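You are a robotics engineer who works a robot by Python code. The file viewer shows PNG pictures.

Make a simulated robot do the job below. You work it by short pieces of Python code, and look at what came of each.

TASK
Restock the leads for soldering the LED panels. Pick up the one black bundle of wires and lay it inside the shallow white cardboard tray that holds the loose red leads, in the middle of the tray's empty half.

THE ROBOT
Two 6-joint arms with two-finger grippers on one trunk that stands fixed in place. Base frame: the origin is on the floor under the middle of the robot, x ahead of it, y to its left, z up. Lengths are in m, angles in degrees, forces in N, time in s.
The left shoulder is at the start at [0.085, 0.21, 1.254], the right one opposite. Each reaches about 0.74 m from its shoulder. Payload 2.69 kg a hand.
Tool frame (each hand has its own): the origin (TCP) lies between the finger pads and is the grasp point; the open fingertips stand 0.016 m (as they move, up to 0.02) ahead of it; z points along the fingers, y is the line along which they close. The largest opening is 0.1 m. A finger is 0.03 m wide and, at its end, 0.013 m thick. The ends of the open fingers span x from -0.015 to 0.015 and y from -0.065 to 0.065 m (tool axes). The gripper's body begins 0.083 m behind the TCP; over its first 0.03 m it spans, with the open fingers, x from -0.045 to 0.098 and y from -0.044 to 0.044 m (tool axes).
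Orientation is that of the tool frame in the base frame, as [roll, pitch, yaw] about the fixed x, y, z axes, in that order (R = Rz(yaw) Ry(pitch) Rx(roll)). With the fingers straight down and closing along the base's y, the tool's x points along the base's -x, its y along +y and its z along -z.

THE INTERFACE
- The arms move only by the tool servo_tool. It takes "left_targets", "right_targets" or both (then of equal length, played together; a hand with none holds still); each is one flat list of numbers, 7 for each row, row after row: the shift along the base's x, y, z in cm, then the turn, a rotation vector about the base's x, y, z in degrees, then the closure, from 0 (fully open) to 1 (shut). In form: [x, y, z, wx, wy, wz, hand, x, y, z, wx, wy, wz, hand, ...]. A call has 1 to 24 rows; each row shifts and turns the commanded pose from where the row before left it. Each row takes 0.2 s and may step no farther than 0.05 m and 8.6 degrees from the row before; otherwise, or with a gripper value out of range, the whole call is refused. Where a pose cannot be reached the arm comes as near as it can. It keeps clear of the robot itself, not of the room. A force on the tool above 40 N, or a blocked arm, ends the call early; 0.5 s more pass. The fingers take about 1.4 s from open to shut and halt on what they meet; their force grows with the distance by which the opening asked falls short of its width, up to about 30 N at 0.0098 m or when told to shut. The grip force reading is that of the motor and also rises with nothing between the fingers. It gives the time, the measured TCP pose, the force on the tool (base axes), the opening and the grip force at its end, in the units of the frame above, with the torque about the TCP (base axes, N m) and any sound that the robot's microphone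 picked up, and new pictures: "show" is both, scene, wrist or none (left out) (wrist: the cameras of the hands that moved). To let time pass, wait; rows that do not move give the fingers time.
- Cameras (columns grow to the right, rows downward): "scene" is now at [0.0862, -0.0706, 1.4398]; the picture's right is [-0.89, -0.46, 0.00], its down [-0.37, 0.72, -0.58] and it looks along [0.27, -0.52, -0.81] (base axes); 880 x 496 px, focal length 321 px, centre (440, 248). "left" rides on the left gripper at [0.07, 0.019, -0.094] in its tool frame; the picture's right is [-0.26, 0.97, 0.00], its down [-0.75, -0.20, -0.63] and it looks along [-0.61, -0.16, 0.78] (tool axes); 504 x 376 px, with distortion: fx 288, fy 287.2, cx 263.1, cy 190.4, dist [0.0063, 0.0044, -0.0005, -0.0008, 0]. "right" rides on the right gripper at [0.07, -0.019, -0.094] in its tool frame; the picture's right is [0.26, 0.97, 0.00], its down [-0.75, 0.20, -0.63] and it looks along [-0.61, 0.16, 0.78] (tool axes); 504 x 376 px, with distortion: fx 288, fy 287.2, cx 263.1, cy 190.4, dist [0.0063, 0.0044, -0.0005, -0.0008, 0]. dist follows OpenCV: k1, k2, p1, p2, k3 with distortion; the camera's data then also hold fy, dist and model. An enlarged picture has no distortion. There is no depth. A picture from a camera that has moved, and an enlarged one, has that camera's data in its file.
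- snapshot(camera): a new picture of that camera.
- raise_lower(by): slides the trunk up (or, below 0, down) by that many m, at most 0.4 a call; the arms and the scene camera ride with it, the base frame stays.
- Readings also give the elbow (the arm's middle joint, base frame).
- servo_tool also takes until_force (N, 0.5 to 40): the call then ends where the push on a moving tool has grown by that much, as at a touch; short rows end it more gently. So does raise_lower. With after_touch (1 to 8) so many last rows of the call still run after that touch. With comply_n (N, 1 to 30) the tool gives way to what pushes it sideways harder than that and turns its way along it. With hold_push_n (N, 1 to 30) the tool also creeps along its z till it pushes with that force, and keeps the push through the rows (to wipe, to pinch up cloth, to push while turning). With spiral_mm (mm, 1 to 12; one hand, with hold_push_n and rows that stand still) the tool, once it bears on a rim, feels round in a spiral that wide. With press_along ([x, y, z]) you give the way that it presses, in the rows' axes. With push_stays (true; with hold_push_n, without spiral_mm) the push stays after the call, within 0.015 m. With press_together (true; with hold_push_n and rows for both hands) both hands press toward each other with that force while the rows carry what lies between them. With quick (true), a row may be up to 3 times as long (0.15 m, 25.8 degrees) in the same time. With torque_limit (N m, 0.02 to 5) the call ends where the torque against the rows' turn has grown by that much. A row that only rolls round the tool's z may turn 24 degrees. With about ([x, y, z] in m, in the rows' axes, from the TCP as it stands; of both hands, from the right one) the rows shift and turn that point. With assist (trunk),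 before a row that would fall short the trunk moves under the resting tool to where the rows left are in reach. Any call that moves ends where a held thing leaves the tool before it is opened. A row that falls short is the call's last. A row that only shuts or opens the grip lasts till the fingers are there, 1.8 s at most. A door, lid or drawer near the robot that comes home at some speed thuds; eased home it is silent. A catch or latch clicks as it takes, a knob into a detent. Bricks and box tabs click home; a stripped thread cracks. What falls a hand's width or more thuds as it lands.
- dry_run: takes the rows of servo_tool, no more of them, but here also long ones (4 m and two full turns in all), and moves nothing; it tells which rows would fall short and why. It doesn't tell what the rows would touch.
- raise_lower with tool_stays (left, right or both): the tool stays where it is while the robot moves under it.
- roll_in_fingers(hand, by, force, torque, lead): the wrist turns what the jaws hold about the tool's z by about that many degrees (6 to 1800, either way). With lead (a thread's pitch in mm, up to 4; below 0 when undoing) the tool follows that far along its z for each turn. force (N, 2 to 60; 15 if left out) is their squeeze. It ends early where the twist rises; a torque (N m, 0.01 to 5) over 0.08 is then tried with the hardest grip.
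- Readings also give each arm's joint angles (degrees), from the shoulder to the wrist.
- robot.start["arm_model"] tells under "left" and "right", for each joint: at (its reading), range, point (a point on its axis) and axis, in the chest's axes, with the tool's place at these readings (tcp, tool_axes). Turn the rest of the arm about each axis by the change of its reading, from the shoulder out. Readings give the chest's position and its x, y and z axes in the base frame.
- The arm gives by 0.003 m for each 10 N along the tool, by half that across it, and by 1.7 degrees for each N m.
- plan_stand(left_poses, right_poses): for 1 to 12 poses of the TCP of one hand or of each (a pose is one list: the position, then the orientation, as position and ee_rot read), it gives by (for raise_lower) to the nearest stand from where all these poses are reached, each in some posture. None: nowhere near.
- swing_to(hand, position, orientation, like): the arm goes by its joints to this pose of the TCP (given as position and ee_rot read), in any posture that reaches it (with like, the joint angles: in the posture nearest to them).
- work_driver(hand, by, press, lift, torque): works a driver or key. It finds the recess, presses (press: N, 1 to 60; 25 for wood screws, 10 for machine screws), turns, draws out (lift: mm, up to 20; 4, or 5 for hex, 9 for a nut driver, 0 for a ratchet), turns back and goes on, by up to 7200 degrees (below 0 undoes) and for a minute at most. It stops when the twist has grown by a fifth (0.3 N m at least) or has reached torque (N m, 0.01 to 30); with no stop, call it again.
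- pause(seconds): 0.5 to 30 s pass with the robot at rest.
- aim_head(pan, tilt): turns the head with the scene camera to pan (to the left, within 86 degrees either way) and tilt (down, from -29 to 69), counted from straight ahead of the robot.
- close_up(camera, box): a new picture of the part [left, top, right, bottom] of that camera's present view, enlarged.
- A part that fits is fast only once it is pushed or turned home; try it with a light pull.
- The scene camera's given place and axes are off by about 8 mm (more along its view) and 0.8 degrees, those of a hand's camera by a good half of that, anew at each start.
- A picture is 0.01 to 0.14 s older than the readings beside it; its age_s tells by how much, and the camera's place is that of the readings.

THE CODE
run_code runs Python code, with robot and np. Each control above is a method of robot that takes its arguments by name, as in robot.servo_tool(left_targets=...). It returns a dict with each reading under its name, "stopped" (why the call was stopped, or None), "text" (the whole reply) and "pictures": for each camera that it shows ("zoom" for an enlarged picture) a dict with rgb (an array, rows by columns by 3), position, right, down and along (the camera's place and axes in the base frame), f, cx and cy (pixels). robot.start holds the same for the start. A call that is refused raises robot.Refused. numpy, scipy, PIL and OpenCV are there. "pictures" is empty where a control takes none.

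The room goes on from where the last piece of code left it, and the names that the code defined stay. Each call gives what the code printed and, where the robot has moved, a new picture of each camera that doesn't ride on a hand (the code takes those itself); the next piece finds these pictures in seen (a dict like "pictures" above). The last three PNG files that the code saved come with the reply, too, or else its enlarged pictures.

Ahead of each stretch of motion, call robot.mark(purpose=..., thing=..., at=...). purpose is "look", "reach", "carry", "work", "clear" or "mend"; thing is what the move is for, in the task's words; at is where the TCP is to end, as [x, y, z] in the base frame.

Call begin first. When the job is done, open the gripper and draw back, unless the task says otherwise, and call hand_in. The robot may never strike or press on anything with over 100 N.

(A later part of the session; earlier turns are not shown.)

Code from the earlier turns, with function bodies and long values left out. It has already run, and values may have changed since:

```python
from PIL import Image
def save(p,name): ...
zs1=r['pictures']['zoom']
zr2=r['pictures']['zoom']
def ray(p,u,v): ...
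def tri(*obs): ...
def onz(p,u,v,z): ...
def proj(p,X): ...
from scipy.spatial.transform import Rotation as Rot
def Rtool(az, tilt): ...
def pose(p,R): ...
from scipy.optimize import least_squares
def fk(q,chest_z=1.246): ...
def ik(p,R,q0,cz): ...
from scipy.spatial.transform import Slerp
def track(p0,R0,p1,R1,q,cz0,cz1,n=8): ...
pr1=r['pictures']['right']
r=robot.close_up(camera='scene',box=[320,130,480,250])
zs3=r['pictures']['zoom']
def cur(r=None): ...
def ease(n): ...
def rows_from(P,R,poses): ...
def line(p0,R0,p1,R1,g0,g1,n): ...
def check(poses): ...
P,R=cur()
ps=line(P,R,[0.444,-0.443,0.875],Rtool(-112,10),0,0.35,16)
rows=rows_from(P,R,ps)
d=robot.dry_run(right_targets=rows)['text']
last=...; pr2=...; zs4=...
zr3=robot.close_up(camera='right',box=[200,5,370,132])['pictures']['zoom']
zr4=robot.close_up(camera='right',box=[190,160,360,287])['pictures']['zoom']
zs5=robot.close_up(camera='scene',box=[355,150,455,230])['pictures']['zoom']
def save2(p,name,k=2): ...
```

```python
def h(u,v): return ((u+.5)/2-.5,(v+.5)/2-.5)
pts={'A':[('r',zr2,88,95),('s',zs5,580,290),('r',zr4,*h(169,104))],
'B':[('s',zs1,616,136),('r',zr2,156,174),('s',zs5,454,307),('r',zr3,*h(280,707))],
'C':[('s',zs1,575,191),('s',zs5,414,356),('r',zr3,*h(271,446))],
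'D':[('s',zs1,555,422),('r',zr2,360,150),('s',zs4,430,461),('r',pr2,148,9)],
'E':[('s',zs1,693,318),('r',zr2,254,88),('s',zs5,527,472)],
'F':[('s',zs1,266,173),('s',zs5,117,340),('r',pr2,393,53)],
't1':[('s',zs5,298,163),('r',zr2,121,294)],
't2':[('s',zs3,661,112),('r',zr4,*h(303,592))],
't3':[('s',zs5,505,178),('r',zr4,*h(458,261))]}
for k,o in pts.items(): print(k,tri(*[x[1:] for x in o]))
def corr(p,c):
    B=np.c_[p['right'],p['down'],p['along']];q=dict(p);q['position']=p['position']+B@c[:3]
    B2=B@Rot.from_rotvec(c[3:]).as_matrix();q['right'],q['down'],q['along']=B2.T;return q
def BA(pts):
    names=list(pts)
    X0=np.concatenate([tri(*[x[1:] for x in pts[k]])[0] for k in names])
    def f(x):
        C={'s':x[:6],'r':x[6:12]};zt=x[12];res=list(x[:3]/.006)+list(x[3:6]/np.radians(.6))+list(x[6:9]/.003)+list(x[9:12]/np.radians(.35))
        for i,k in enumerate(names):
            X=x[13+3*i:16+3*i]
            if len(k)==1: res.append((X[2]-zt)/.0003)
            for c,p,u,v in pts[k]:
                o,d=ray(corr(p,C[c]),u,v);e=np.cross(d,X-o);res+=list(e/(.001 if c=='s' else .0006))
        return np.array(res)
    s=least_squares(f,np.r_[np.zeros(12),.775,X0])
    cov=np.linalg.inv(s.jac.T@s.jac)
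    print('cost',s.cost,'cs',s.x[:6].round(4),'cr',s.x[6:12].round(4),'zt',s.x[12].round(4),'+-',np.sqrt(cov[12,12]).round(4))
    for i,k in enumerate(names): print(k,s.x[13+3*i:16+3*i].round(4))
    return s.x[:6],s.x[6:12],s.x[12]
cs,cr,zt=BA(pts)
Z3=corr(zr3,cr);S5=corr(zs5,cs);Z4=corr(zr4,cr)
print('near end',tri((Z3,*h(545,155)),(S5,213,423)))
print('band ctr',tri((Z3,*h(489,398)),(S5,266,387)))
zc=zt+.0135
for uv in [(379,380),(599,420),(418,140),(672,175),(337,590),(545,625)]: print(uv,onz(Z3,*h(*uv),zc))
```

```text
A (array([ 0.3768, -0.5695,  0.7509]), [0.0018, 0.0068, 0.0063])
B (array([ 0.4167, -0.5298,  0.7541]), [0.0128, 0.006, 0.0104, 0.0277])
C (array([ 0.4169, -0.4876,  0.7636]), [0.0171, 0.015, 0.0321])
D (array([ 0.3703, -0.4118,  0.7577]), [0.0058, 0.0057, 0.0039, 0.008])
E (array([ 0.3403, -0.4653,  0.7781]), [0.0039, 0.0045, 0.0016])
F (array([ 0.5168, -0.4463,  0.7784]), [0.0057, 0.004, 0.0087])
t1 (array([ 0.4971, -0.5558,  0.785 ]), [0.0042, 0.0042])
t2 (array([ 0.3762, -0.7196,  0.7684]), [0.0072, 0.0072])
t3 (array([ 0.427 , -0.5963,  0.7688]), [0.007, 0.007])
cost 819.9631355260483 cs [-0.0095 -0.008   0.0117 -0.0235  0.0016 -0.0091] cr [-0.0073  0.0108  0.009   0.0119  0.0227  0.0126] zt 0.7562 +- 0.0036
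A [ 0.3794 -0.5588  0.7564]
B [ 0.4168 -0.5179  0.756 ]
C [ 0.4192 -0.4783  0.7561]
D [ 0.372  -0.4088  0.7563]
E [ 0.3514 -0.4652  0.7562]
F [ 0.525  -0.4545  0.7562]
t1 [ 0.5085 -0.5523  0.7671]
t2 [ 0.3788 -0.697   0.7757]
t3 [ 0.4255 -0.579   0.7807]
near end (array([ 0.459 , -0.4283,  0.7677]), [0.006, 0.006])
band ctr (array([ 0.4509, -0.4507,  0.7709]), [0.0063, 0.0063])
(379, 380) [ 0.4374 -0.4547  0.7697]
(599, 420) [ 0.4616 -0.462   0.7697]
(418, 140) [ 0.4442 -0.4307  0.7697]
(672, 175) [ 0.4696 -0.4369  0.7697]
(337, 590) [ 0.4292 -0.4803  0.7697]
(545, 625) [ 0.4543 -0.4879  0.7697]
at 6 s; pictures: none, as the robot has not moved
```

```python
pts['B']=[('s',zs1,616,136),('r',zr2,156,174),('s',zs5,454,307)]
pts['C']=[('s',zs1,575,191),('s',zs5,414,356),('r',zr3,*h(280,707))]
pts['G']=[('s',zs5,348,418),('r',zr3,*h(271,446))]
cs,cr,zt=BA(pts)
Z3=corr(zr3,cr);S5=corr(zs5,cs);Z4=corr(zr4,cr);S3=corr(zs3,cs)
print('near end',tri((Z3,*h(545,155)),(S5,213,423)))
print('band ctr',tri((Z3,*h(489,398)),(S5,266,387)))
zc=zt+.0135
for uv in [(379,380),(599,420),(418,140),(672,175),(337,590),(545,625)]: print(uv,onz(Z3,*h(*uv),zc),onz(zr3,*h(*uv),zc))
P,R=cur()
for sy in (-1,1):
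    tip=P+R.apply([0,sy*(0.0645/2+.0065),0.018]);print(tip,proj(S5,tip),proj(zs5,tip),proj(corr(pr2,cr),tip),proj(pr2,tip))
```

```text
cost 4.276998246586883 cs [-0.0009  0.0028 -0.006  -0.0118  0.0006 -0.0061] cr [ 0.0005  0.0007  0.0019 -0.0029  0.0048  0.0043] zt 0.7459 +- 0.0036
A [ 0.3778 -0.5676  0.746 ]
B [ 0.4195 -0.5351  0.7459]
C [ 0.4194 -0.5039  0.7459]
D [ 0.3708 -0.4095  0.7459]
E [ 0.3491 -0.4724  0.7459]
F [ 0.5307 -0.4553  0.7459]
t1 [ 0.5097 -0.5615  0.7638]
t2 [ 0.3762 -0.7147  0.7652]
t3 [ 0.4271 -0.5931  0.7647]
G [ 0.4251 -0.4638  0.7459]
near end (array([ 0.4617, -0.4281,  0.7598]), [0.0003, 0.0003])
band ctr (array([ 0.4539, -0.4533,  0.7597]), [0.0002, 0.0002])
(379, 380) [ 0.4413 -0.4502  0.7594] [ 0.4398 -0.4478  0.7594]
(599, 420) [ 0.4666 -0.4578  0.7594] [ 0.4651 -0.4553  0.7594]
(418, 140) [ 0.4486 -0.4249  0.7594] [ 0.4472 -0.4225  0.7594]
(672, 175) [ 0.475  -0.4314  0.7594] [ 0.4736 -0.4289  0.7594]
(337, 590) [ 0.4325 -0.4772  0.7594] [ 0.4309 -0.4748  0.7594]
(545, 625) [ 0.4588 -0.4851  0.7594] [ 0.4573 -0.4827  0.7594]
[ 0.40838914 -0.43191074  0.85517894] (np.float64(299.3), np.float64(287.8)) (np.float64(293.5), np.float64(319.7)) (np.float64(176.4), np.float64(141.0)) (np.float64(180.6), np.float64(143.8))
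[ 0.48024589 -0.46094276  0.85517894] (np.float64(174.2), np.float64(167.1)) (np.float64(167.5), np.float64(199.0)) (np.float64(338.9), np.float64(176.7)) (np.float64(340.4), np.float64(179.4))
at 6 s; pictures: none, as the robot has not moved
```

```python
zr=0.7645
c1=onz(S5,298,163,zr);c2=onz(S5,345,18,zr);c3=onz(Z4,*h(50,386),zr);c4=onz(Z4,*h(303,592),zr)
print(c1,c2,c3,c4,onz(S3,661,112,zr))
u=(c1-c3)+(c2-c4);L=np.linalg.norm(u)/2;u/=2*L;v=(c2-c1)+(c4-c3);W=np.linalg.norm(v)/2;v/=2*W
C=(c1+c2+c3+c4)/4;print(C,L,W,np.degrees(np.arctan2(u[1],u[0])),np.degrees(np.arctan2(v[1],v[0])))
for p,uv in [(S5,(570,122)),(S5,(568,165)),(S5,(580,85)),(Z4,h(400,300)),(Z4,h(545,465)),(S5,(352,50))]:
    X=onz(p,*uv,zt+.004);print(X,round((X-C)@u,4),round((X-C)@v,4))
Tc=C+u*0.035;print(Tc)
for tilt in (18,20,22,25):
  for by in (0,-0.03,-0.05):
    cz=1.1463
    G=np.array([0.4537,-0.454,0.769]);T=np.array([Tc[0],Tc[1],0.771])
    Rg=Rtool(-107,tilt);Rt=Rtool(-70,tilt)
    seq=[(P,R,cz),(G+[0,0,.04],Rg,cz),(G,Rg,cz),(G+[0,0,.05],Rg,cz),(T+[0,0,.05],Rt,cz),(T,Rt,cz+by)]
    q=last['right_joint angles'];print(tilt,by)
    for a,b in zip(seq,seq[1:]):
        q,w=track(*a[:2],*b[:2],q,a[2],b[2],3)
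        if by==0 or b is seq[-1]: print('   ',q.round(0),round(w,2))
```

```text
[ 0.5091 -0.5608  0.7645] [ 0.5425 -0.6499  0.7645] [ 0.3411 -0.627   0.7645] [ 0.3759 -0.7156  0.7645] [ 0.3772 -0.7165  0.7645]
[ 0.44215  -0.638325  0.7645  ] 0.17982962075253342 0.09516896815664234 21.514459664676256 -69.00355191540896
[ 0.4283 -0.6508  0.7499] -0.0175 0.0067
[ 0.4158 -0.6264  0.7499] -0.0201 -0.0206
[ 0.4361 -0.6743  0.7499] -0.0188 0.0314
[ 0.4115 -0.6232  0.7499] -0.023 -0.0251
[ 0.4354 -0.6866  0.7499] -0.024 0.0427
[ 0.5391 -0.6471  0.7499] 0.087 0.0429
[ 0.47471138 -0.62548924  0.7645    ]
18 0
    [  30.   45.    0.   67. -157.  105.  -85.] 0.0
    [  29.   42.    0.   61. -160.   98.  -85.] 0.0
    [  31.   46.    0.   68. -156.  106.  -84.] 0.0
    [  51.   57.    0.    4. -148.   60. -156.] 0.34
    [  46.   54.    0.    4. -146.   52. -156.] 1.53
18 -0.03
    [  49.   56.    0.    4. -147.   57. -156.] 0.77
18 -0.05
    [  51.   57.    0.    4. -148.   60. -156.] 0.34
20 0
    [  30.   44.    0.   68. -160.  106.  -84.] 0.0
    [  29.   41.    0.   62. -163.   99.  -85.] 0.0
    [  31.   45.    0.   69. -159.  107.  -84.] 0.0
    [  48.   57.    0.   11. -149.   62. -153.] 0.0
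    [  46.   53.    0.    4. -147.   51. -155.] 1.16
20 -0.03
    [  49.   55.    0.    4. -149.   56. -155.] 0.38
20 -0.05
    [  48.   57.    0.   11. -149.   62. -153.] 0.0
22 0
    [  31.   43.    0.   69. -163.  107.  -85.] 0.0
    [  29.   40.    0.   63. -164.   99.  -85.] 0.33
    [  31.   44.    0.   70. -162.  108.  -84.] 0.06
    [  42.   57.    0.   21. -148.   65. -148.] 0.0
    [  46.   53.    0.    5. -149.   50. -153.] 0.79
22 -0.03
    [  48.   55.    0.    6. -150.   56. -153.] 0.0
22 -0.05
    [  42.   57.    0.   21. -148.   65. -148.] 0.0
25 0
    [  30.   43.    0.   70. -164.  107.  -84.] 0.64
    [  28.   41.    0.   65. -164.  100.  -85.] 1.29
    [  31.   43.    0.   71. -164.  109.  -84.] 1.01
    [  37.   57.    0.   30. -149.   66. -143.] 0.0
    [  46.   52.    0.    5. -151.   49. -151.] 0.27
25 -0.03
    [  39.   55.    0.   23. -150.   61. -145.] 0.0
25 -0.05
    [  37.   57.    0.   30. -149.   66. -143.] 0.0
at 6 s; pictures: none, as the robot has not moved
```

```python
Bc=np.array([0.4537,-0.4540,0.7595]);Rg=Rtool(-107,20);zg=Rg.as_matrix()[:,2]
G=Bc-0.012*zg
robot.mark(purpose='reach',thing='black bundle of wires',at=[float(x) for x in G])
P,R=cur()
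ps=line(P,R,G+[0,0.003,0.03],Rg,0.35,0.48,6)
check(ps);rows=rows_from(P,R,ps)
d=robot.dry_run(right_targets=rows)['text'];print(d)
if 'every row is in reach' in d:
    last=robot.servo_tool(right_targets=rows,show='wrist');print(last['text'])
    pr3=last['pictures']['right'];save2(pr3,'z0.png')
    zr6=robot.close_up(camera='right',box=[150,30,390,209])['pictures']['zoom'];save2(zr6,'z1.png')
    zs6=robot.close_up(camera='scene',box=[340,170,430,240])['pictures']['zoom']; save(zs6,'z2.png')
```

```text
[ 0.446 -0.444  0.866] [  31.   52.    0.   72. -143.  112.  -77.] 0.0
[ 0.448 -0.445  0.851] [  31.   50.    0.   72. -147.  111.  -79.] 0.0
[ 0.45  -0.445  0.837] [  31.   48.    0.   71. -151.  109.  -80.] 0.0
[ 0.452 -0.446  0.822] [  30.   46.    0.   70. -155.  108.  -82.] 0.0
[ 0.454 -0.447  0.808] [  30.   44.    0.   69. -159.  106.  -83.] 0.0
[ 0.455 -0.447  0.801] [  30.   43.    0.   68. -161.  105.  -84.] 0.0
every row is in reach
t: 7.5
left_position: [0.5626, 0.2127, 0.8343]
left_ee_rot: [-179.9, 0.0, 180.0]
left_wrist_force: [-0.2, -0.2, 0.1]
left_torque: [-0.02, -0.02, 0.0]
left_grip_width: 0.0998
left_grip_force: 0.1
left_joint angles: [51.3, 5.8, 0.0, 59.7, 10.4, -108.7, 12.4]
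left_elbow: [0.3244, 0.2026, 0.9899]
right_position: [0.4535, -0.4489, 0.8014]
right_ee_rot: [-179.9, 19.9, 72.9]
right_wrist_force: [0.9, 0.1, 0.1]
right_torque: [0.01, 0.04, 0.0]
right_grip_width: 0.0514
right_grip_force: 0.1
right_joint angles: [30.0, 42.6, 0.0, 68.2, -160.7, 105.5, -83.7]
right_elbow: [0.2345, -0.3901, 0.983]
right joints allow a turn about the tool's z of: [250.0, -80.0]
trunk travel left (down, up): [-0.705, 0.235]
chest position: [0.0017, -0.0014, 1.1463]
chest axes: [[1.0, 0.0, -0.0001], [0.0, 1.0, 0.0002], [0.0001, -0.0002, 1.0]]
head pan, tilt: [-62.9, 54.2]
at 7 s; pictures: scene, z0.png, z1.png, z2.png
```

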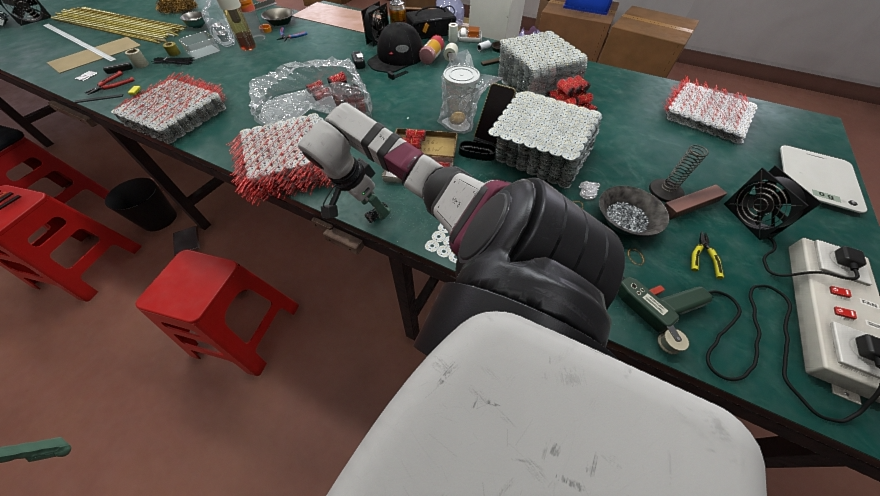

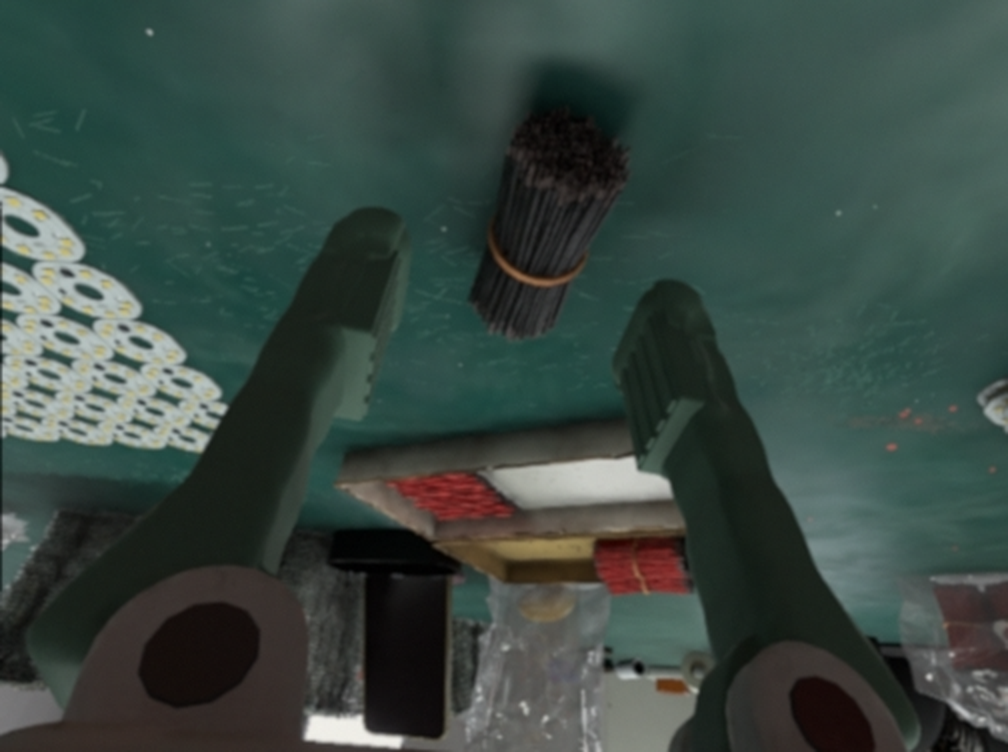

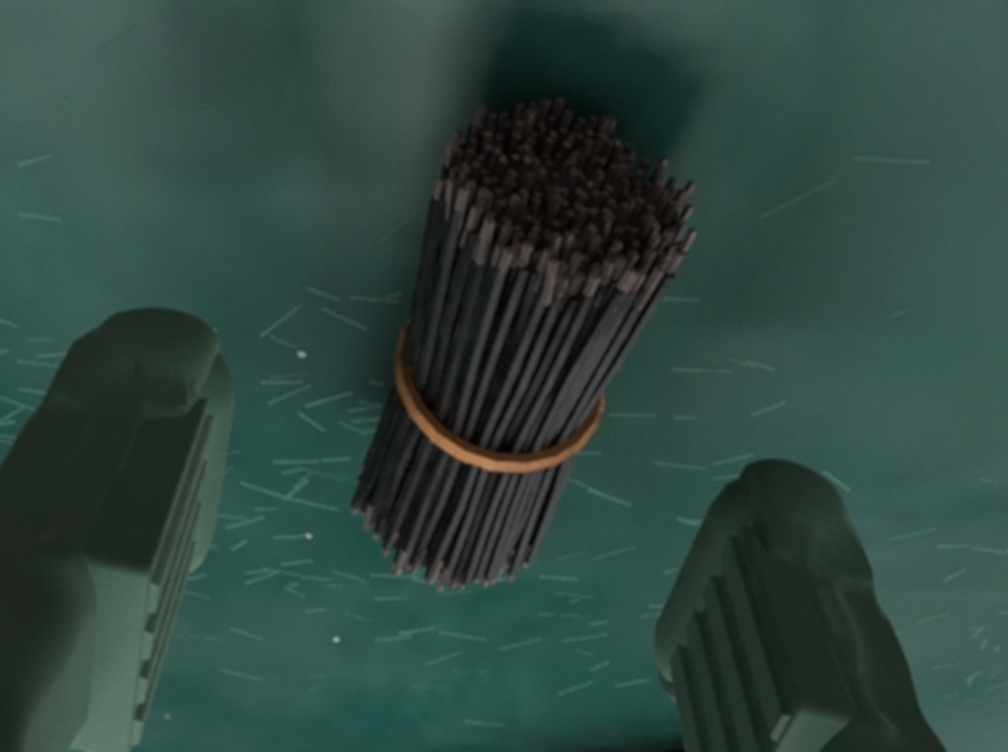

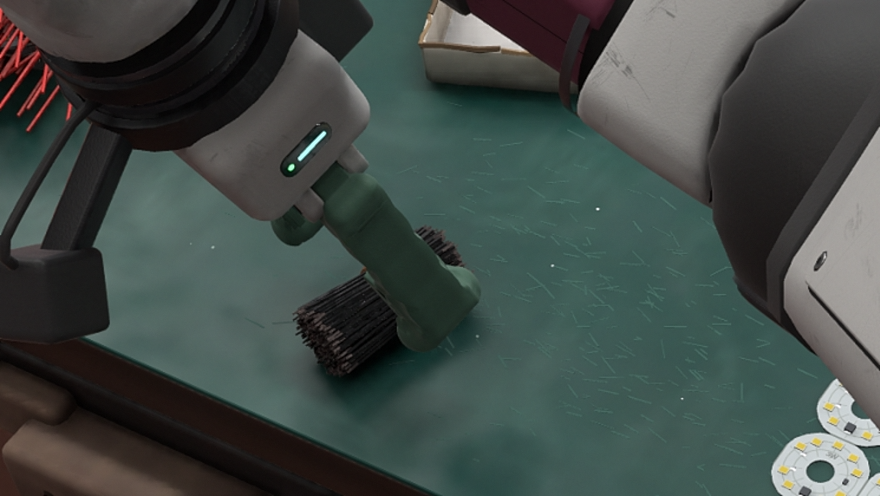

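```python
pts['G'].append(('r',zr6,*h(301,354)));pts['C'].append(('r',zr6,*h(309,536)));pts['B'].append(('r',zr6,*h(336,639)));pts['A'].append(('r',zr6,*h(167,716)))
pts['D'].append(('r',pr3,*h(150,32)));pts['F'].append(('r',pr3,*h(838,213)))
cs,cr,zt=BA(pts)
Z3=corr(zr3,cr);S5=corr(zs5,cs);Z4=corr(zr4,cr);S3=corr(zs3,cs);Z6=corr(zr6,cr)
print('near end',tri((Z3,*h(545,155)),(S5,213,423),(Z6,*h(563,195))))
print('band ctr',tri((Z3,*h(489,398)),(S5,266,387),(Z6,*h(500,384))))
```

```text
cost 8.710596422317712 cs [-0.0012  0.004  -0.0092 -0.0094  0.0013 -0.0048] cr [ 0.0021  0.0021 -0.0005 -0.0033  0.0021  0.005 ] zt 0.7464 +- 0.0021
A [ 0.378  -0.5688  0.7465]
B [ 0.4199 -0.536   0.7465]
C [ 0.42   -0.5048  0.7464]
D [ 0.3714 -0.4097  0.7464]
E [ 0.3493 -0.4729  0.7465]
F [ 0.5319 -0.4562  0.7464]
t1 [ 0.5108 -0.5629  0.7646]
t2 [ 0.3763 -0.7161  0.7668]
t3 [ 0.4277 -0.5946  0.7657]
G [ 0.4258 -0.4644  0.7465]
near end (array([ 0.4624, -0.4283,  0.7608]), [0.0008, 0.0004, 0.0005])
band ctr (array([ 0.4547, -0.4538,  0.7612]), [0.0005, 0.0006, 0.0007])
at 7 s; pictures: none, as the robot has not moved
```

```python
Bc=np.array([0.4547,-0.4542,0.7605]);G=Bc-0.012*zg;print(G)
P,R=cur()
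rows=rows_from(P,Rg,line(P,Rg,G,Rg,0.48,0.48,3))
last=robot.servo_tool(right_targets=rows,until_force=5);print(last['stopped'],last['right_position'],last['right_ee_rot'],last['right_wrist_force'])
if last['stopped'] is None and np.linalg.norm(cur()[0]-G)<0.004:
    last=robot.servo_tool(right_targets=[0,0,0,0,0,0,0.83],show='wrist');print(last['text'])
    save2(last['pictures']['right'],'z0.png')
    zs6=robot.close_up(camera='scene',box=[340,170,430,240])['pictures']['zoom']; save(zs6,'z2.png')
```

```text
[ 0.45589996 -0.45027509  0.77177631]
None [0.4572, -0.448, 0.7718] [-179.9, 19.8, 72.9] [-0.1, 0.1, 0.0]
t: 10.3
left_position: [0.5627, 0.2127, 0.8343]
left_ee_rot: [-179.9, 0.0, 180.0]
left_wrist_force: [0.2, -0.2, -0.8]
left_mean force: [0.18, 0.02, 0.11]
left_torque: [0.01, 0.0, 0.03]
left_grip_width: 0.0998
left_grip_force: 0.1
left_joint angles: [51.4, 5.8, 0.0, 59.7, 10.4, -108.7, 12.4]
left_elbow: [0.3197, 0.2027, 0.9861]
right_position: [0.4573, -0.4482, 0.7714]
right_ee_rot: [-179.9, 19.8, 72.9]
right_wrist_force: [-0.5, -0.1, -0.1]
right_mean force: [-0.03, 0.04, 0.01]
right_torque: [0.0, 0.03, -0.01]
right_grip_width: 0.028
right_grip_force: 26.3
right_joint angles: [30.1, 40.2, 0.0, 62.3, -163.0, 99.7, -84.6]
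right_elbow: [0.235, -0.3828, 0.9765]
right joints allow a turn about the tool's z of: [250.0, -80.0]
trunk travel left (down, up): [-0.705, 0.235]
chest position: [0.0018, -0.0013, 1.1463]
chest axes: [[1.0, 0.0, -0.0002], [0.0, 1.0, 0.0001], [0.0002, -0.0001, 1.0]]
head pan, tilt: [-62.9, 54.2]
at 10 s; pictures: scene, z0.png, z2.png
```

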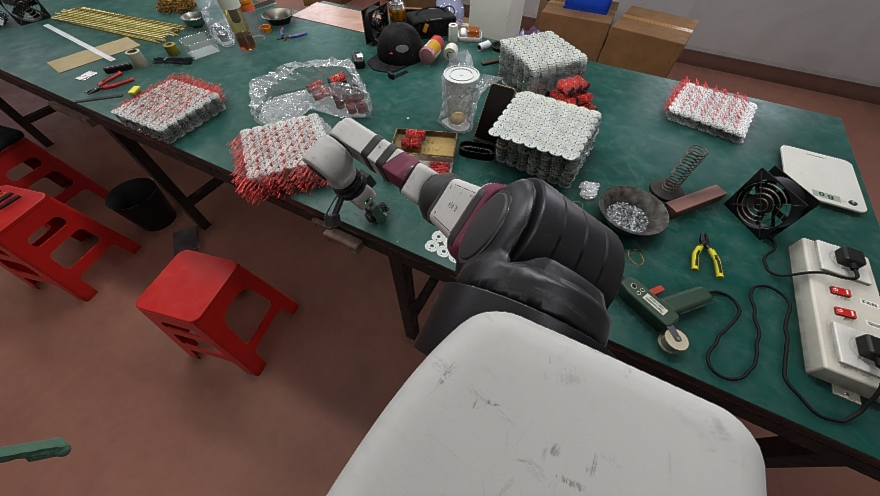

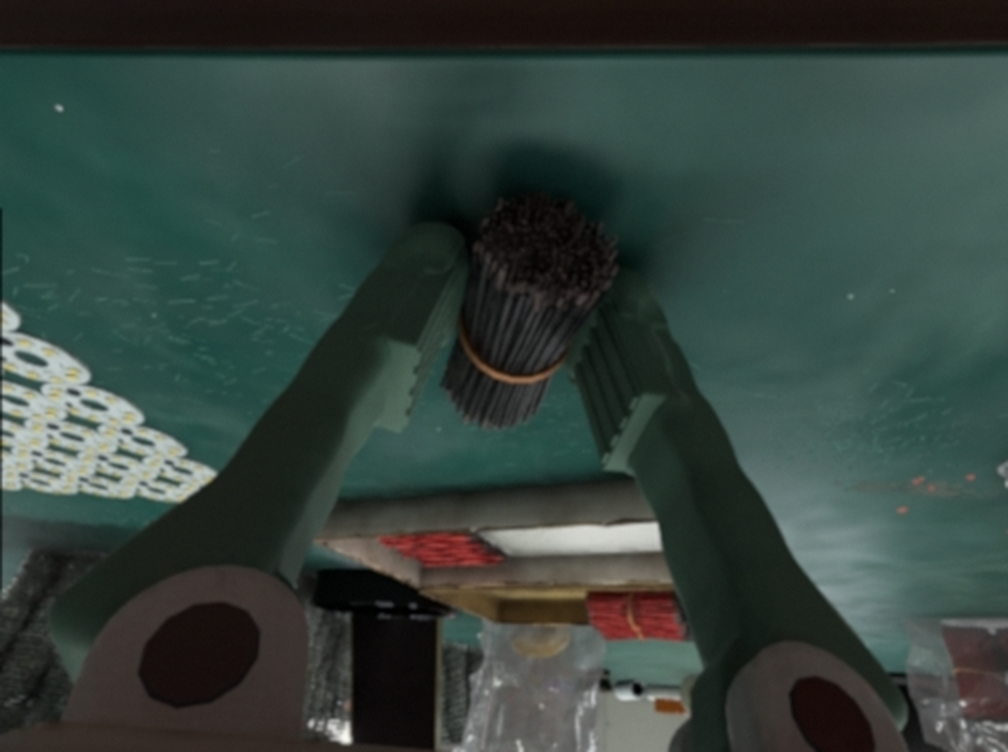

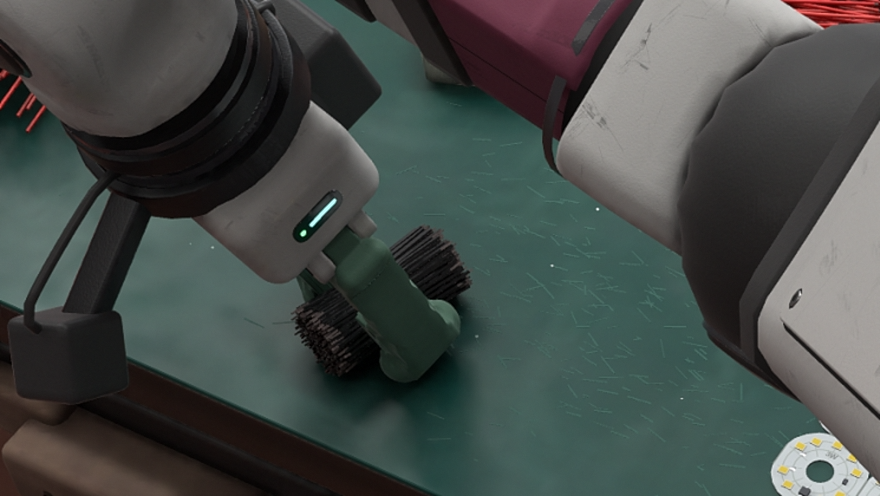

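```python
zr=0.7655
c1=onz(S5,298,163,zr);c2=onz(S5,345,18,zr);c3=onz(Z4,*h(50,386),zr);c4=onz(Z4,*h(303,592),zr)
u=(c1-c3)+(c2-c4);L=np.linalg.norm(u)/2;u/=2*L;v=(c2-c1)+(c4-c3);W=np.linalg.norm(v)/2;v/=2*W
C=(c1+c2+c3+c4)/4;Tc=C+0.04*u;print(C,Tc,L,W)
P,R=cur();Pg=P.copy()
T=Tc-0.0065*v;T[2]=P[2]+0.002;Rt=Rtool(-68.5,20.5)
A=T+[0,0,0.065]
ctrl=[P,P+[0,-0.005,0.075],A-np.r_[(A-P)[:2]*0.45,0],A]
bez=lambda s:(1-s)**3*ctrl[0]+3*s*(1-s)**2*ctrl[1]+3*s*s*(1-s)*ctrl[2]+s**3*ctrl[3]
sl=Slerp([0,1],Rot.concatenate([Rg,Rt]))
ps=[(bez(s),sl(min(1,3*s*s-2*s**3)),0.83) for s in ease(13)]
check(ps);rows=rows_from(P,Rg,ps)
d=robot.dry_run(right_targets=rows)['text'];print(d)
if 'every row is in reach' in d:
    robot.mark(purpose='carry',thing='black bundle of wires',at=[float(x) for x in T])
    last=robot.servo_tool(right_targets=rows,show='wrist');print(last['text'])
    pr4=last['pictures']['right'];save2(pr4,'z0.png')
    zs7=robot.close_up(camera='scene',box=[340,110,480,220])['pictures']['zoom']; save(zs7,'z2.png')
```

```text
[ 0.4425 -0.6402  0.7655] [ 0.47969211 -0.62547766  0.7655    ] 0.18122124599505438 0.09594086720475269
[ 0.457 -0.449  0.778] [  30.   41.    0.   63. -163.  101.  -85.] 0.0
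[ 0.458 -0.452  0.791] [  30.   42.    0.   65. -162.  102.  -86.] 0.0
[ 0.458 -0.459  0.805] [  30.   44.    0.   67. -160.  103.  -88.] 0.0
[ 0.46  -0.47   0.817] [  30.   46.    0.   67. -158.  103.  -92.] 0.0
[ 0.461 -0.483  0.825] [  30.   48.    0.   67. -156.  101.  -97.] 0.0
[ 0.463 -0.498  0.831] [  30.   51.    0.   66. -154.   98. -103.] 0.0
[ 0.465 -0.516  0.835] [  30.   53.    0.   63. -152.   95. -110.] 0.0
[ 0.467 -0.535  0.837] [  30.   55.    0.   60. -150.   91. -117.] 0.0
[ 0.47  -0.555  0.838] [  31.   56.    0.   55. -148.   86. -125.] 0.0
[ 0.472 -0.575  0.839] [  32.   57.    0.   48. -146.   82. -132.] 0.0
[ 0.475 -0.596  0.839] [  35.   58.    0.   40. -146.   77. -140.] 0.0
[ 0.477 -0.612  0.838] [  39.   58.    0.   31. -146.   73. -146.] 0.0
[ 0.477 -0.619  0.838] [  41.   58.    0.   26. -147.   70. -149.] 0.0
every row is in reach
t: 13.4
left_position: [0.5626, 0.2126, 0.8342]
left_ee_rot: [-179.9, 0.0, 180.0]
left_wrist_force: [-0.8, 1.1, 0.4]
left_torque: [0.0, 0.0, -0.01]
left_grip_width: 0.0998
left_grip_force: 0.1
left_joint angles: [51.3, 5.8, 0.0, 59.7, 10.4, -108.7, 12.4]
left_elbow: [0.324, 0.2037, 0.986]
right_position: [0.4764, -0.6194, 0.8395]
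right_ee_rot: [-179.8, 20.6, 111.4]
right_wrist_force: [0.6, -0.4, -0.2]
right_torque: [0.0, 0.01, 0.04]
right_grip_width: 0.028
right_grip_force: 29.6
right_joint angles: [40.7, 58.4, 0.0, 27.1, -146.5, 70.8, -147.9]
right_elbow: [0.2449, -0.4367, 1.0683]
right joints allow a turn about the tool's z of: [320.0, -20.0]
trunk travel left (down, up): [-0.705, 0.235]
chest position: [0.0018, -0.0015, 1.1463]
chest axes: [[1.0, 0.0, -0.0002], [0.0, 1.0, 0.0003], [0.0002, -0.0003, 1.0]]
head pan, tilt: [-62.9, 54.2]
at 13 s; pictures: scene, z0.png, z2.png
```

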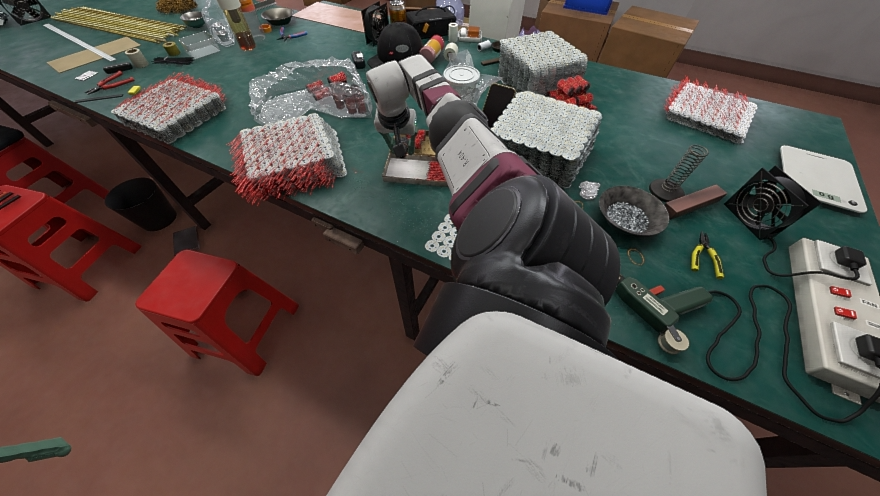

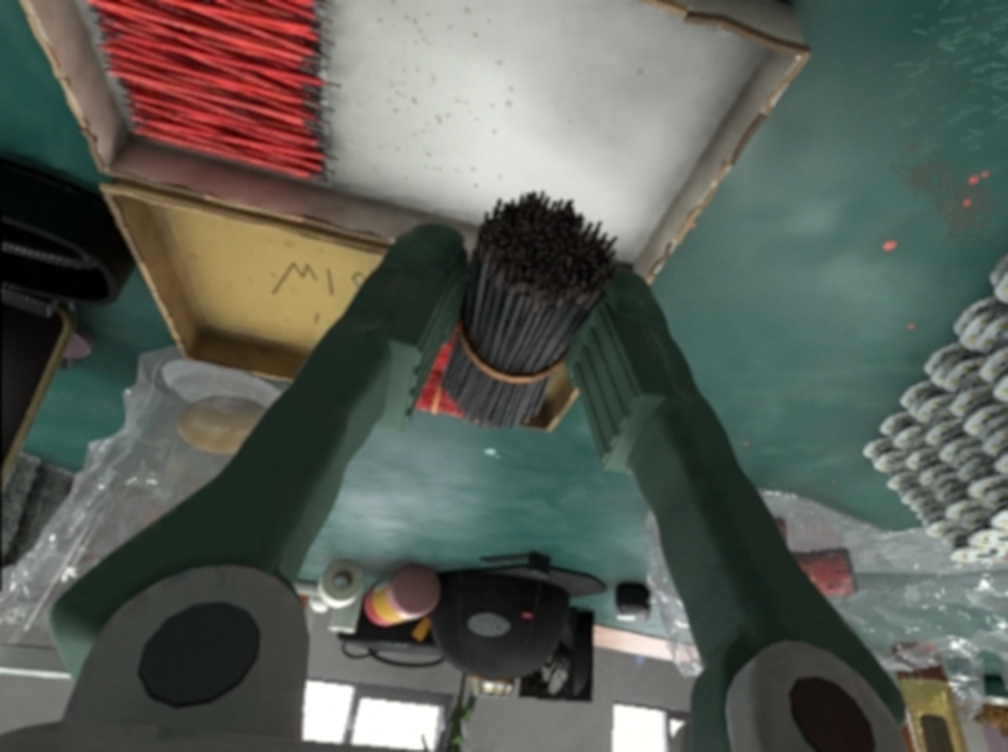

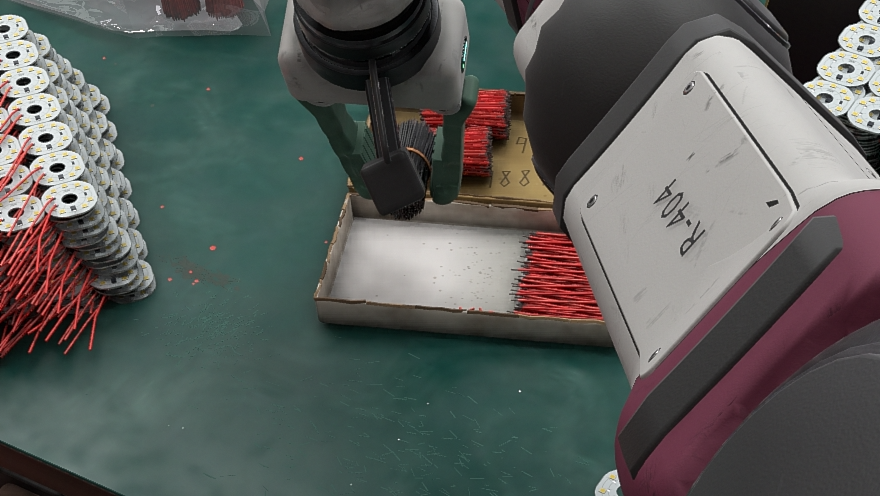

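```python
P4=corr(pr4,cr)
for uv,z in [((809,52),zr),((105,172),zr),((655,275),zr),((328,100),zt+.004),((328,178),zt+.004),((400,243),zr)]:
    X=onz(P4,*h(*uv),z);print(X,round((X-C)@u,4),round((X-C)@v,4))
P,R=cur();off=Rg.inv().apply(Bc-Pg);b=P+R.apply(off);print('bundle',b,(b-C)@u,(b-C)@v)
print(np.array(proj(P4,[b[0],b[1],zt+.002]))*2)
```

```text
[ 0.5122 -0.5633  0.7655] 0.0931 -0.0469
[ 0.3782 -0.7172  0.7655] -0.0881 0.0489
[ 0.541  -0.6387  0.7655] 0.0921 0.0338
[ 0.4267 -0.6593  0.7504] -0.0217 0.0122
[ 0.4362 -0.6878  0.7504] -0.0234 0.0422
[ 0.4644 -0.6839  0.7655] 0.0043 0.0486
bundle [ 0.47808996 -0.6258381   0.82867111] 0.03837765510837014 -0.0006888705942924929
[534.8 114.8]
at 13 s; pictures: none, as the robot has not moved
```

```python
last=robot.raise_lower(by=-0.067,until_force=3);print(last['text'])
pr5=robot.snapshot(camera='right')['pictures']['right'];save2(pr5,'z0.png')
zs8=robot.close_up(camera='scene',box=[350,110,450,190])['pictures']['zoom']; save(zs8,'z2.png')
```

```text
t: 18.1
left_position: [0.5618, 0.212, 0.769]
left_ee_rot: [-179.9, 0.0, 180.0]
left_wrist_force: [-0.2, 0.3, -0.4]
left_torque: [-0.04, -0.01, 0.01]
left_grip_width: 0.0998
left_grip_force: 0.1
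left_joint angles: [51.4, 5.8, 0.0, 59.6, 10.4, -108.6, 12.4]
left_elbow: [0.3228, 0.1984, 0.9254]
right_position: [0.4775, -0.6199, 0.7751]
right_ee_rot: [-179.9, 20.6, 111.4]
right_wrist_force: [0.7, 0.3, 0.6]
right_torque: [0.03, 0.01, -0.01]
right_grip_width: 0.028
right_grip_force: 29.2
right_joint angles: [41.0, 58.4, 0.0, 27.0, -146.6, 70.9, -147.9]
right_elbow: [0.2456, -0.4346, 1.0037]
trunk travel left (down, up): [-0.64, 0.3]
chest position: [0.0006, -0.0011, 1.0823]
chest axes: [[1.0, 0.0, -0.0003], [0.0, 1.0, 0.0003], [0.0003, -0.0003, 1.0]]
head pan, tilt: [-62.9, 54.2]
stopped: the force on the tool changed by as much as was asked; the commanded pose is now the measured one
at 18 s; pictures: scene, z0.png, z2.png
```

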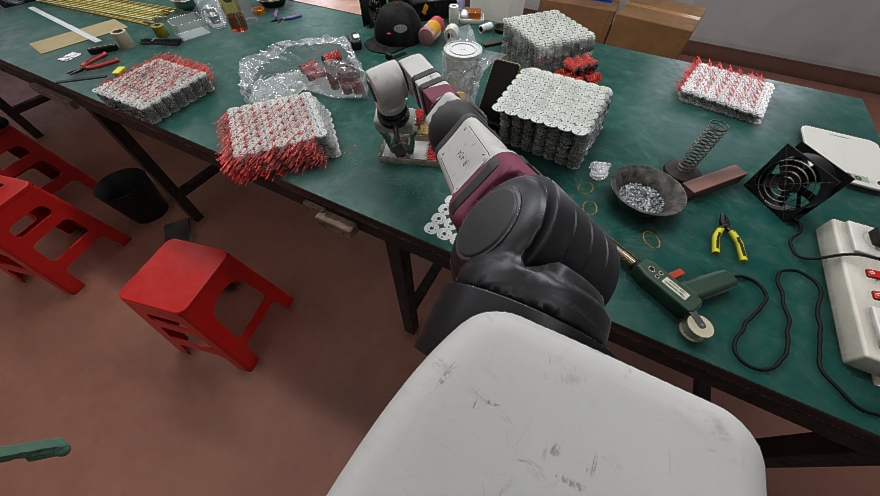

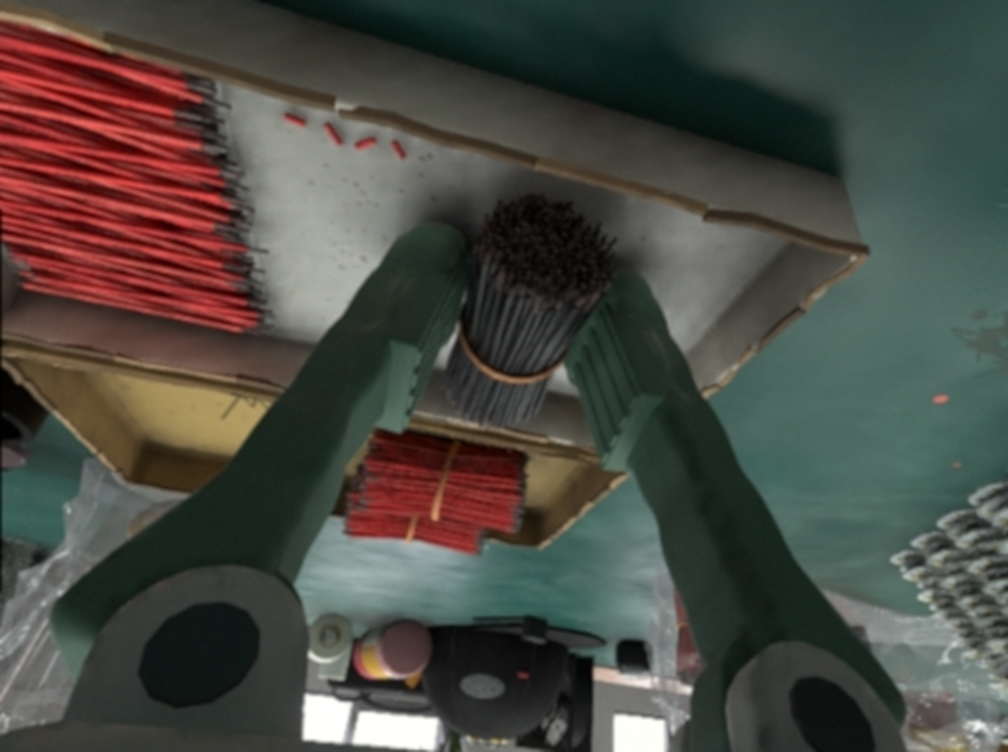

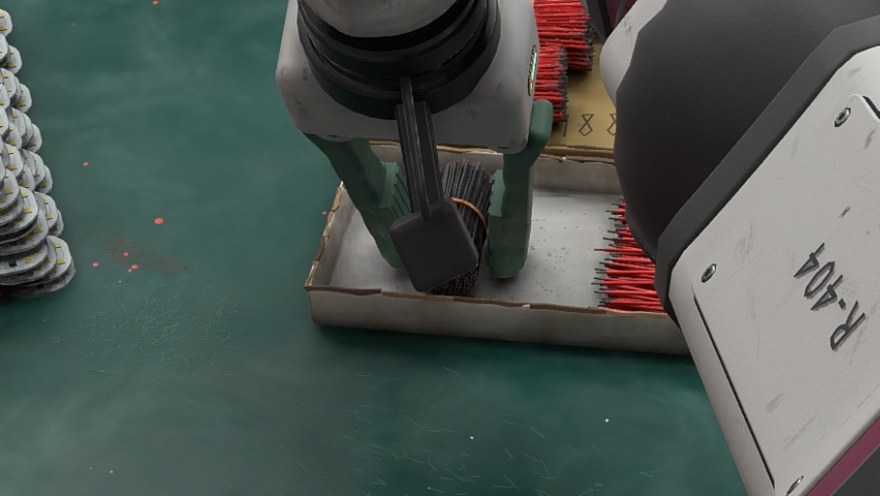

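```python
P,R=cur()
E=P-0.05*v+[0,0,0.12]
ctrl=[P,P+[0,0,0.04]-0.004*v,P+[0,0,0.085]-0.02*v,E]
ps=[(P,R,0.54)]+[(bez(s),R,0.54 if s<.45 else 0.54*max(0,(1-s))/.55) for s in ease(8)]
check(ps);rows=rows_from(P,R,ps)
d=robot.dry_run(right_targets=rows)['text'];print(d)
if 'every row is in reach' in d:
    robot.mark(purpose='clear',thing='black bundle of wires',at=[float(x) for x in E])
    last=robot.servo_tool(right_targets=rows,show='wrist');print(last['text'])
    pr6=last['pictures']['right'];save2(pr6,'z0.png')
    zs9=robot.close_up(camera='scene',box=[350,110,450,190])['pictures']['zoom']; save(zs9,'z2.png')
```

```text
[ 0.478 -0.62   0.775] [  42.   58.    0.   26. -147.   70. -149.] 0.0
[ 0.477 -0.619  0.782] [  41.   59.    0.   28. -146.   72. -148.] 0.0
[ 0.476 -0.617  0.797] [  40.   60.    0.   33. -146.   76. -146.] 0.0
[ 0.475 -0.612  0.817] [  38.   62.    0.   39. -144.   80. -144.] 0.0
[ 0.472 -0.606  0.837] [  37.   64.    0.   44. -143.   85. -142.] 0.0
[ 0.469 -0.597  0.857] [  37.   66.    0.   50. -141.   89. -139.] 0.0
[ 0.465 -0.587  0.876] [  36.   67.    0.   55. -139.   93. -137.] 0.0
[ 0.461 -0.578  0.889] [  35.   69.    0.   59. -138.   96. -134.] 0.0
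[ 0.46  -0.573  0.895] [  35.   69.    0.   61. -137.   98. -133.] 0.0
every row is in reach
t: 21.0
left_position: [0.5619, 0.2118, 0.7689]
left_ee_rot: [-179.9, 0.0, 180.0]
left_wrist_force: [1.4, 0.2, 0.7]
left_torque: [0.02, -0.02, -0.05]
left_grip_width: 0.0998
left_grip_force: 0.1
left_joint angles: [51.5, 5.8, 0.0, 59.5, 10.4, -108.5, 12.4]
left_elbow: [0.3228, 0.2026, 0.9234]
right_position: [0.4587, -0.5727, 0.8947]
right_ee_rot: [-179.9, 20.5, 111.5]
right_wrist_force: [-0.5, 0.2, -0.8]
right_torque: [0.03, 0.0, -0.01]
right_grip_width: 0.0996
right_grip_force: 0.2
right_joint angles: [34.8, 69.4, 0.0, 61.8, -136.7, 97.8, -132.9]
right_elbow: [0.2009, -0.4657, 1.0309]
right joints allow a turn about the tool's z of: [300.0, -40.0]
trunk travel left (down, up): [-0.64, 0.3]
chest position: [0.0005, -0.001, 1.0823]
chest axes: [[1.0, 0.0, -0.0002], [0.0, 1.0, 0.0002], [0.0002, -0.0002, 1.0]]
head pan, tilt: [-62.9, 54.2]
at 21 s; pictures: scene, z0.png, z2.png
```

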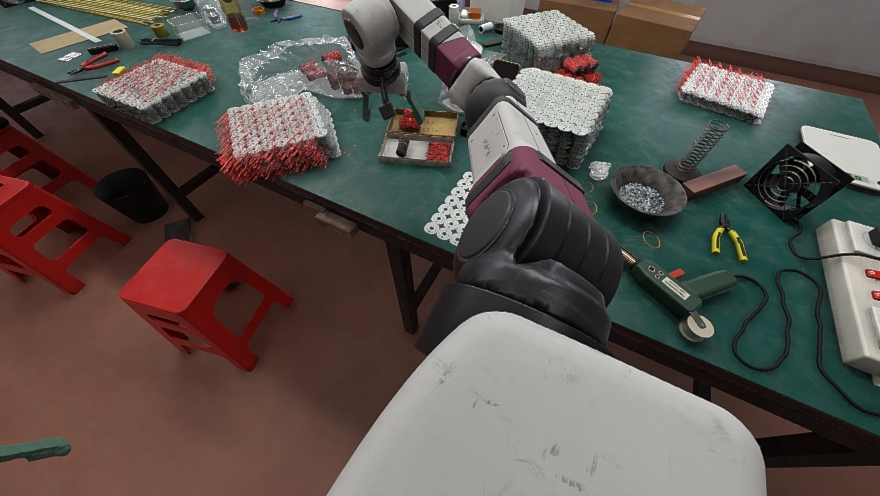

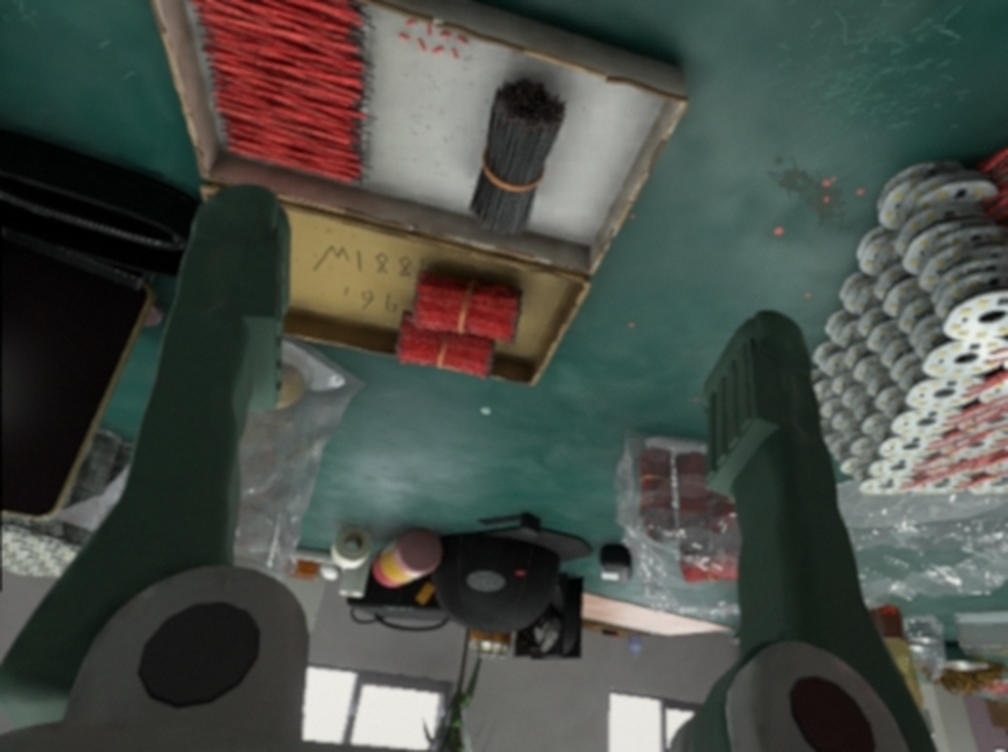

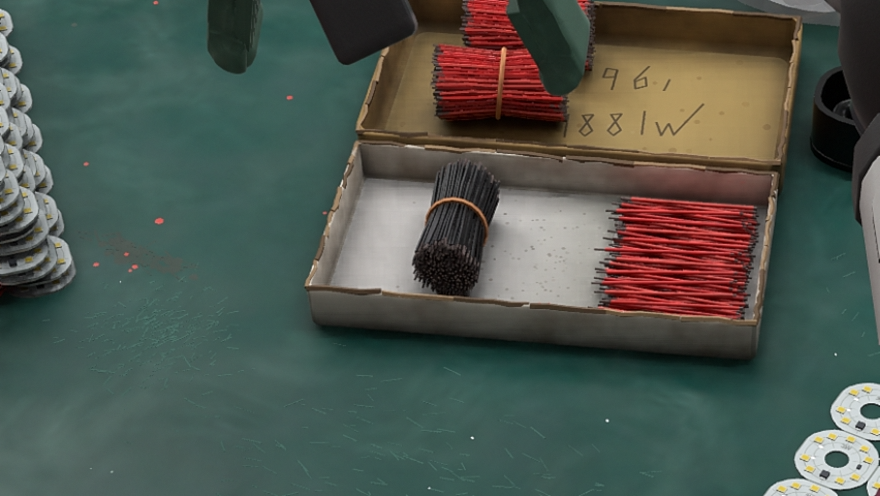

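```python
S9=corr(zs9,cs);P6=corr(pr6,cr)
X,e=tri((S9,456,227),(P6,*h(513,168)));print(X,e,(X-C)@u,(X-C)@v)
for uv in [(305,288),(357,141),(757,323),(778,173)]:
    X=onz(S9,*uv,zr);print(X,round((X-C)@u,4),round((X-C)@v,4))
```

```text
[ 0.487  -0.6377  0.7511] [0.0005, 0.0005] 0.04229636518562055 0.013574507276660175
[ 0.5095 -0.5611  0.7655] 0.0914 -0.0499
[ 0.5433 -0.6514  0.7655] 0.0896 0.0465
[ 0.3414 -0.6253  0.7655] -0.0885 -0.0501
[ 0.3754 -0.7145  0.7655] -0.0897 0.0454
at 21 s; pictures: none, as the robot has not moved
```

```python
for p,uv in [(S9,(456,227)),(P6,h(513,168))]:
    X=onz(p,*uv,0.763);print(X,round((X-C)@u,4),round((X-C)@v,4))
```

```text
[ 0.4782 -0.6242  0.763 ] 0.0391 -0.0022
[ 0.4822 -0.6296  0.763 ] 0.0408 0.0043
at 21 s; pictures: none, as the robot has not moved
```

Request:
hand_in()

```text
Handed in.
```

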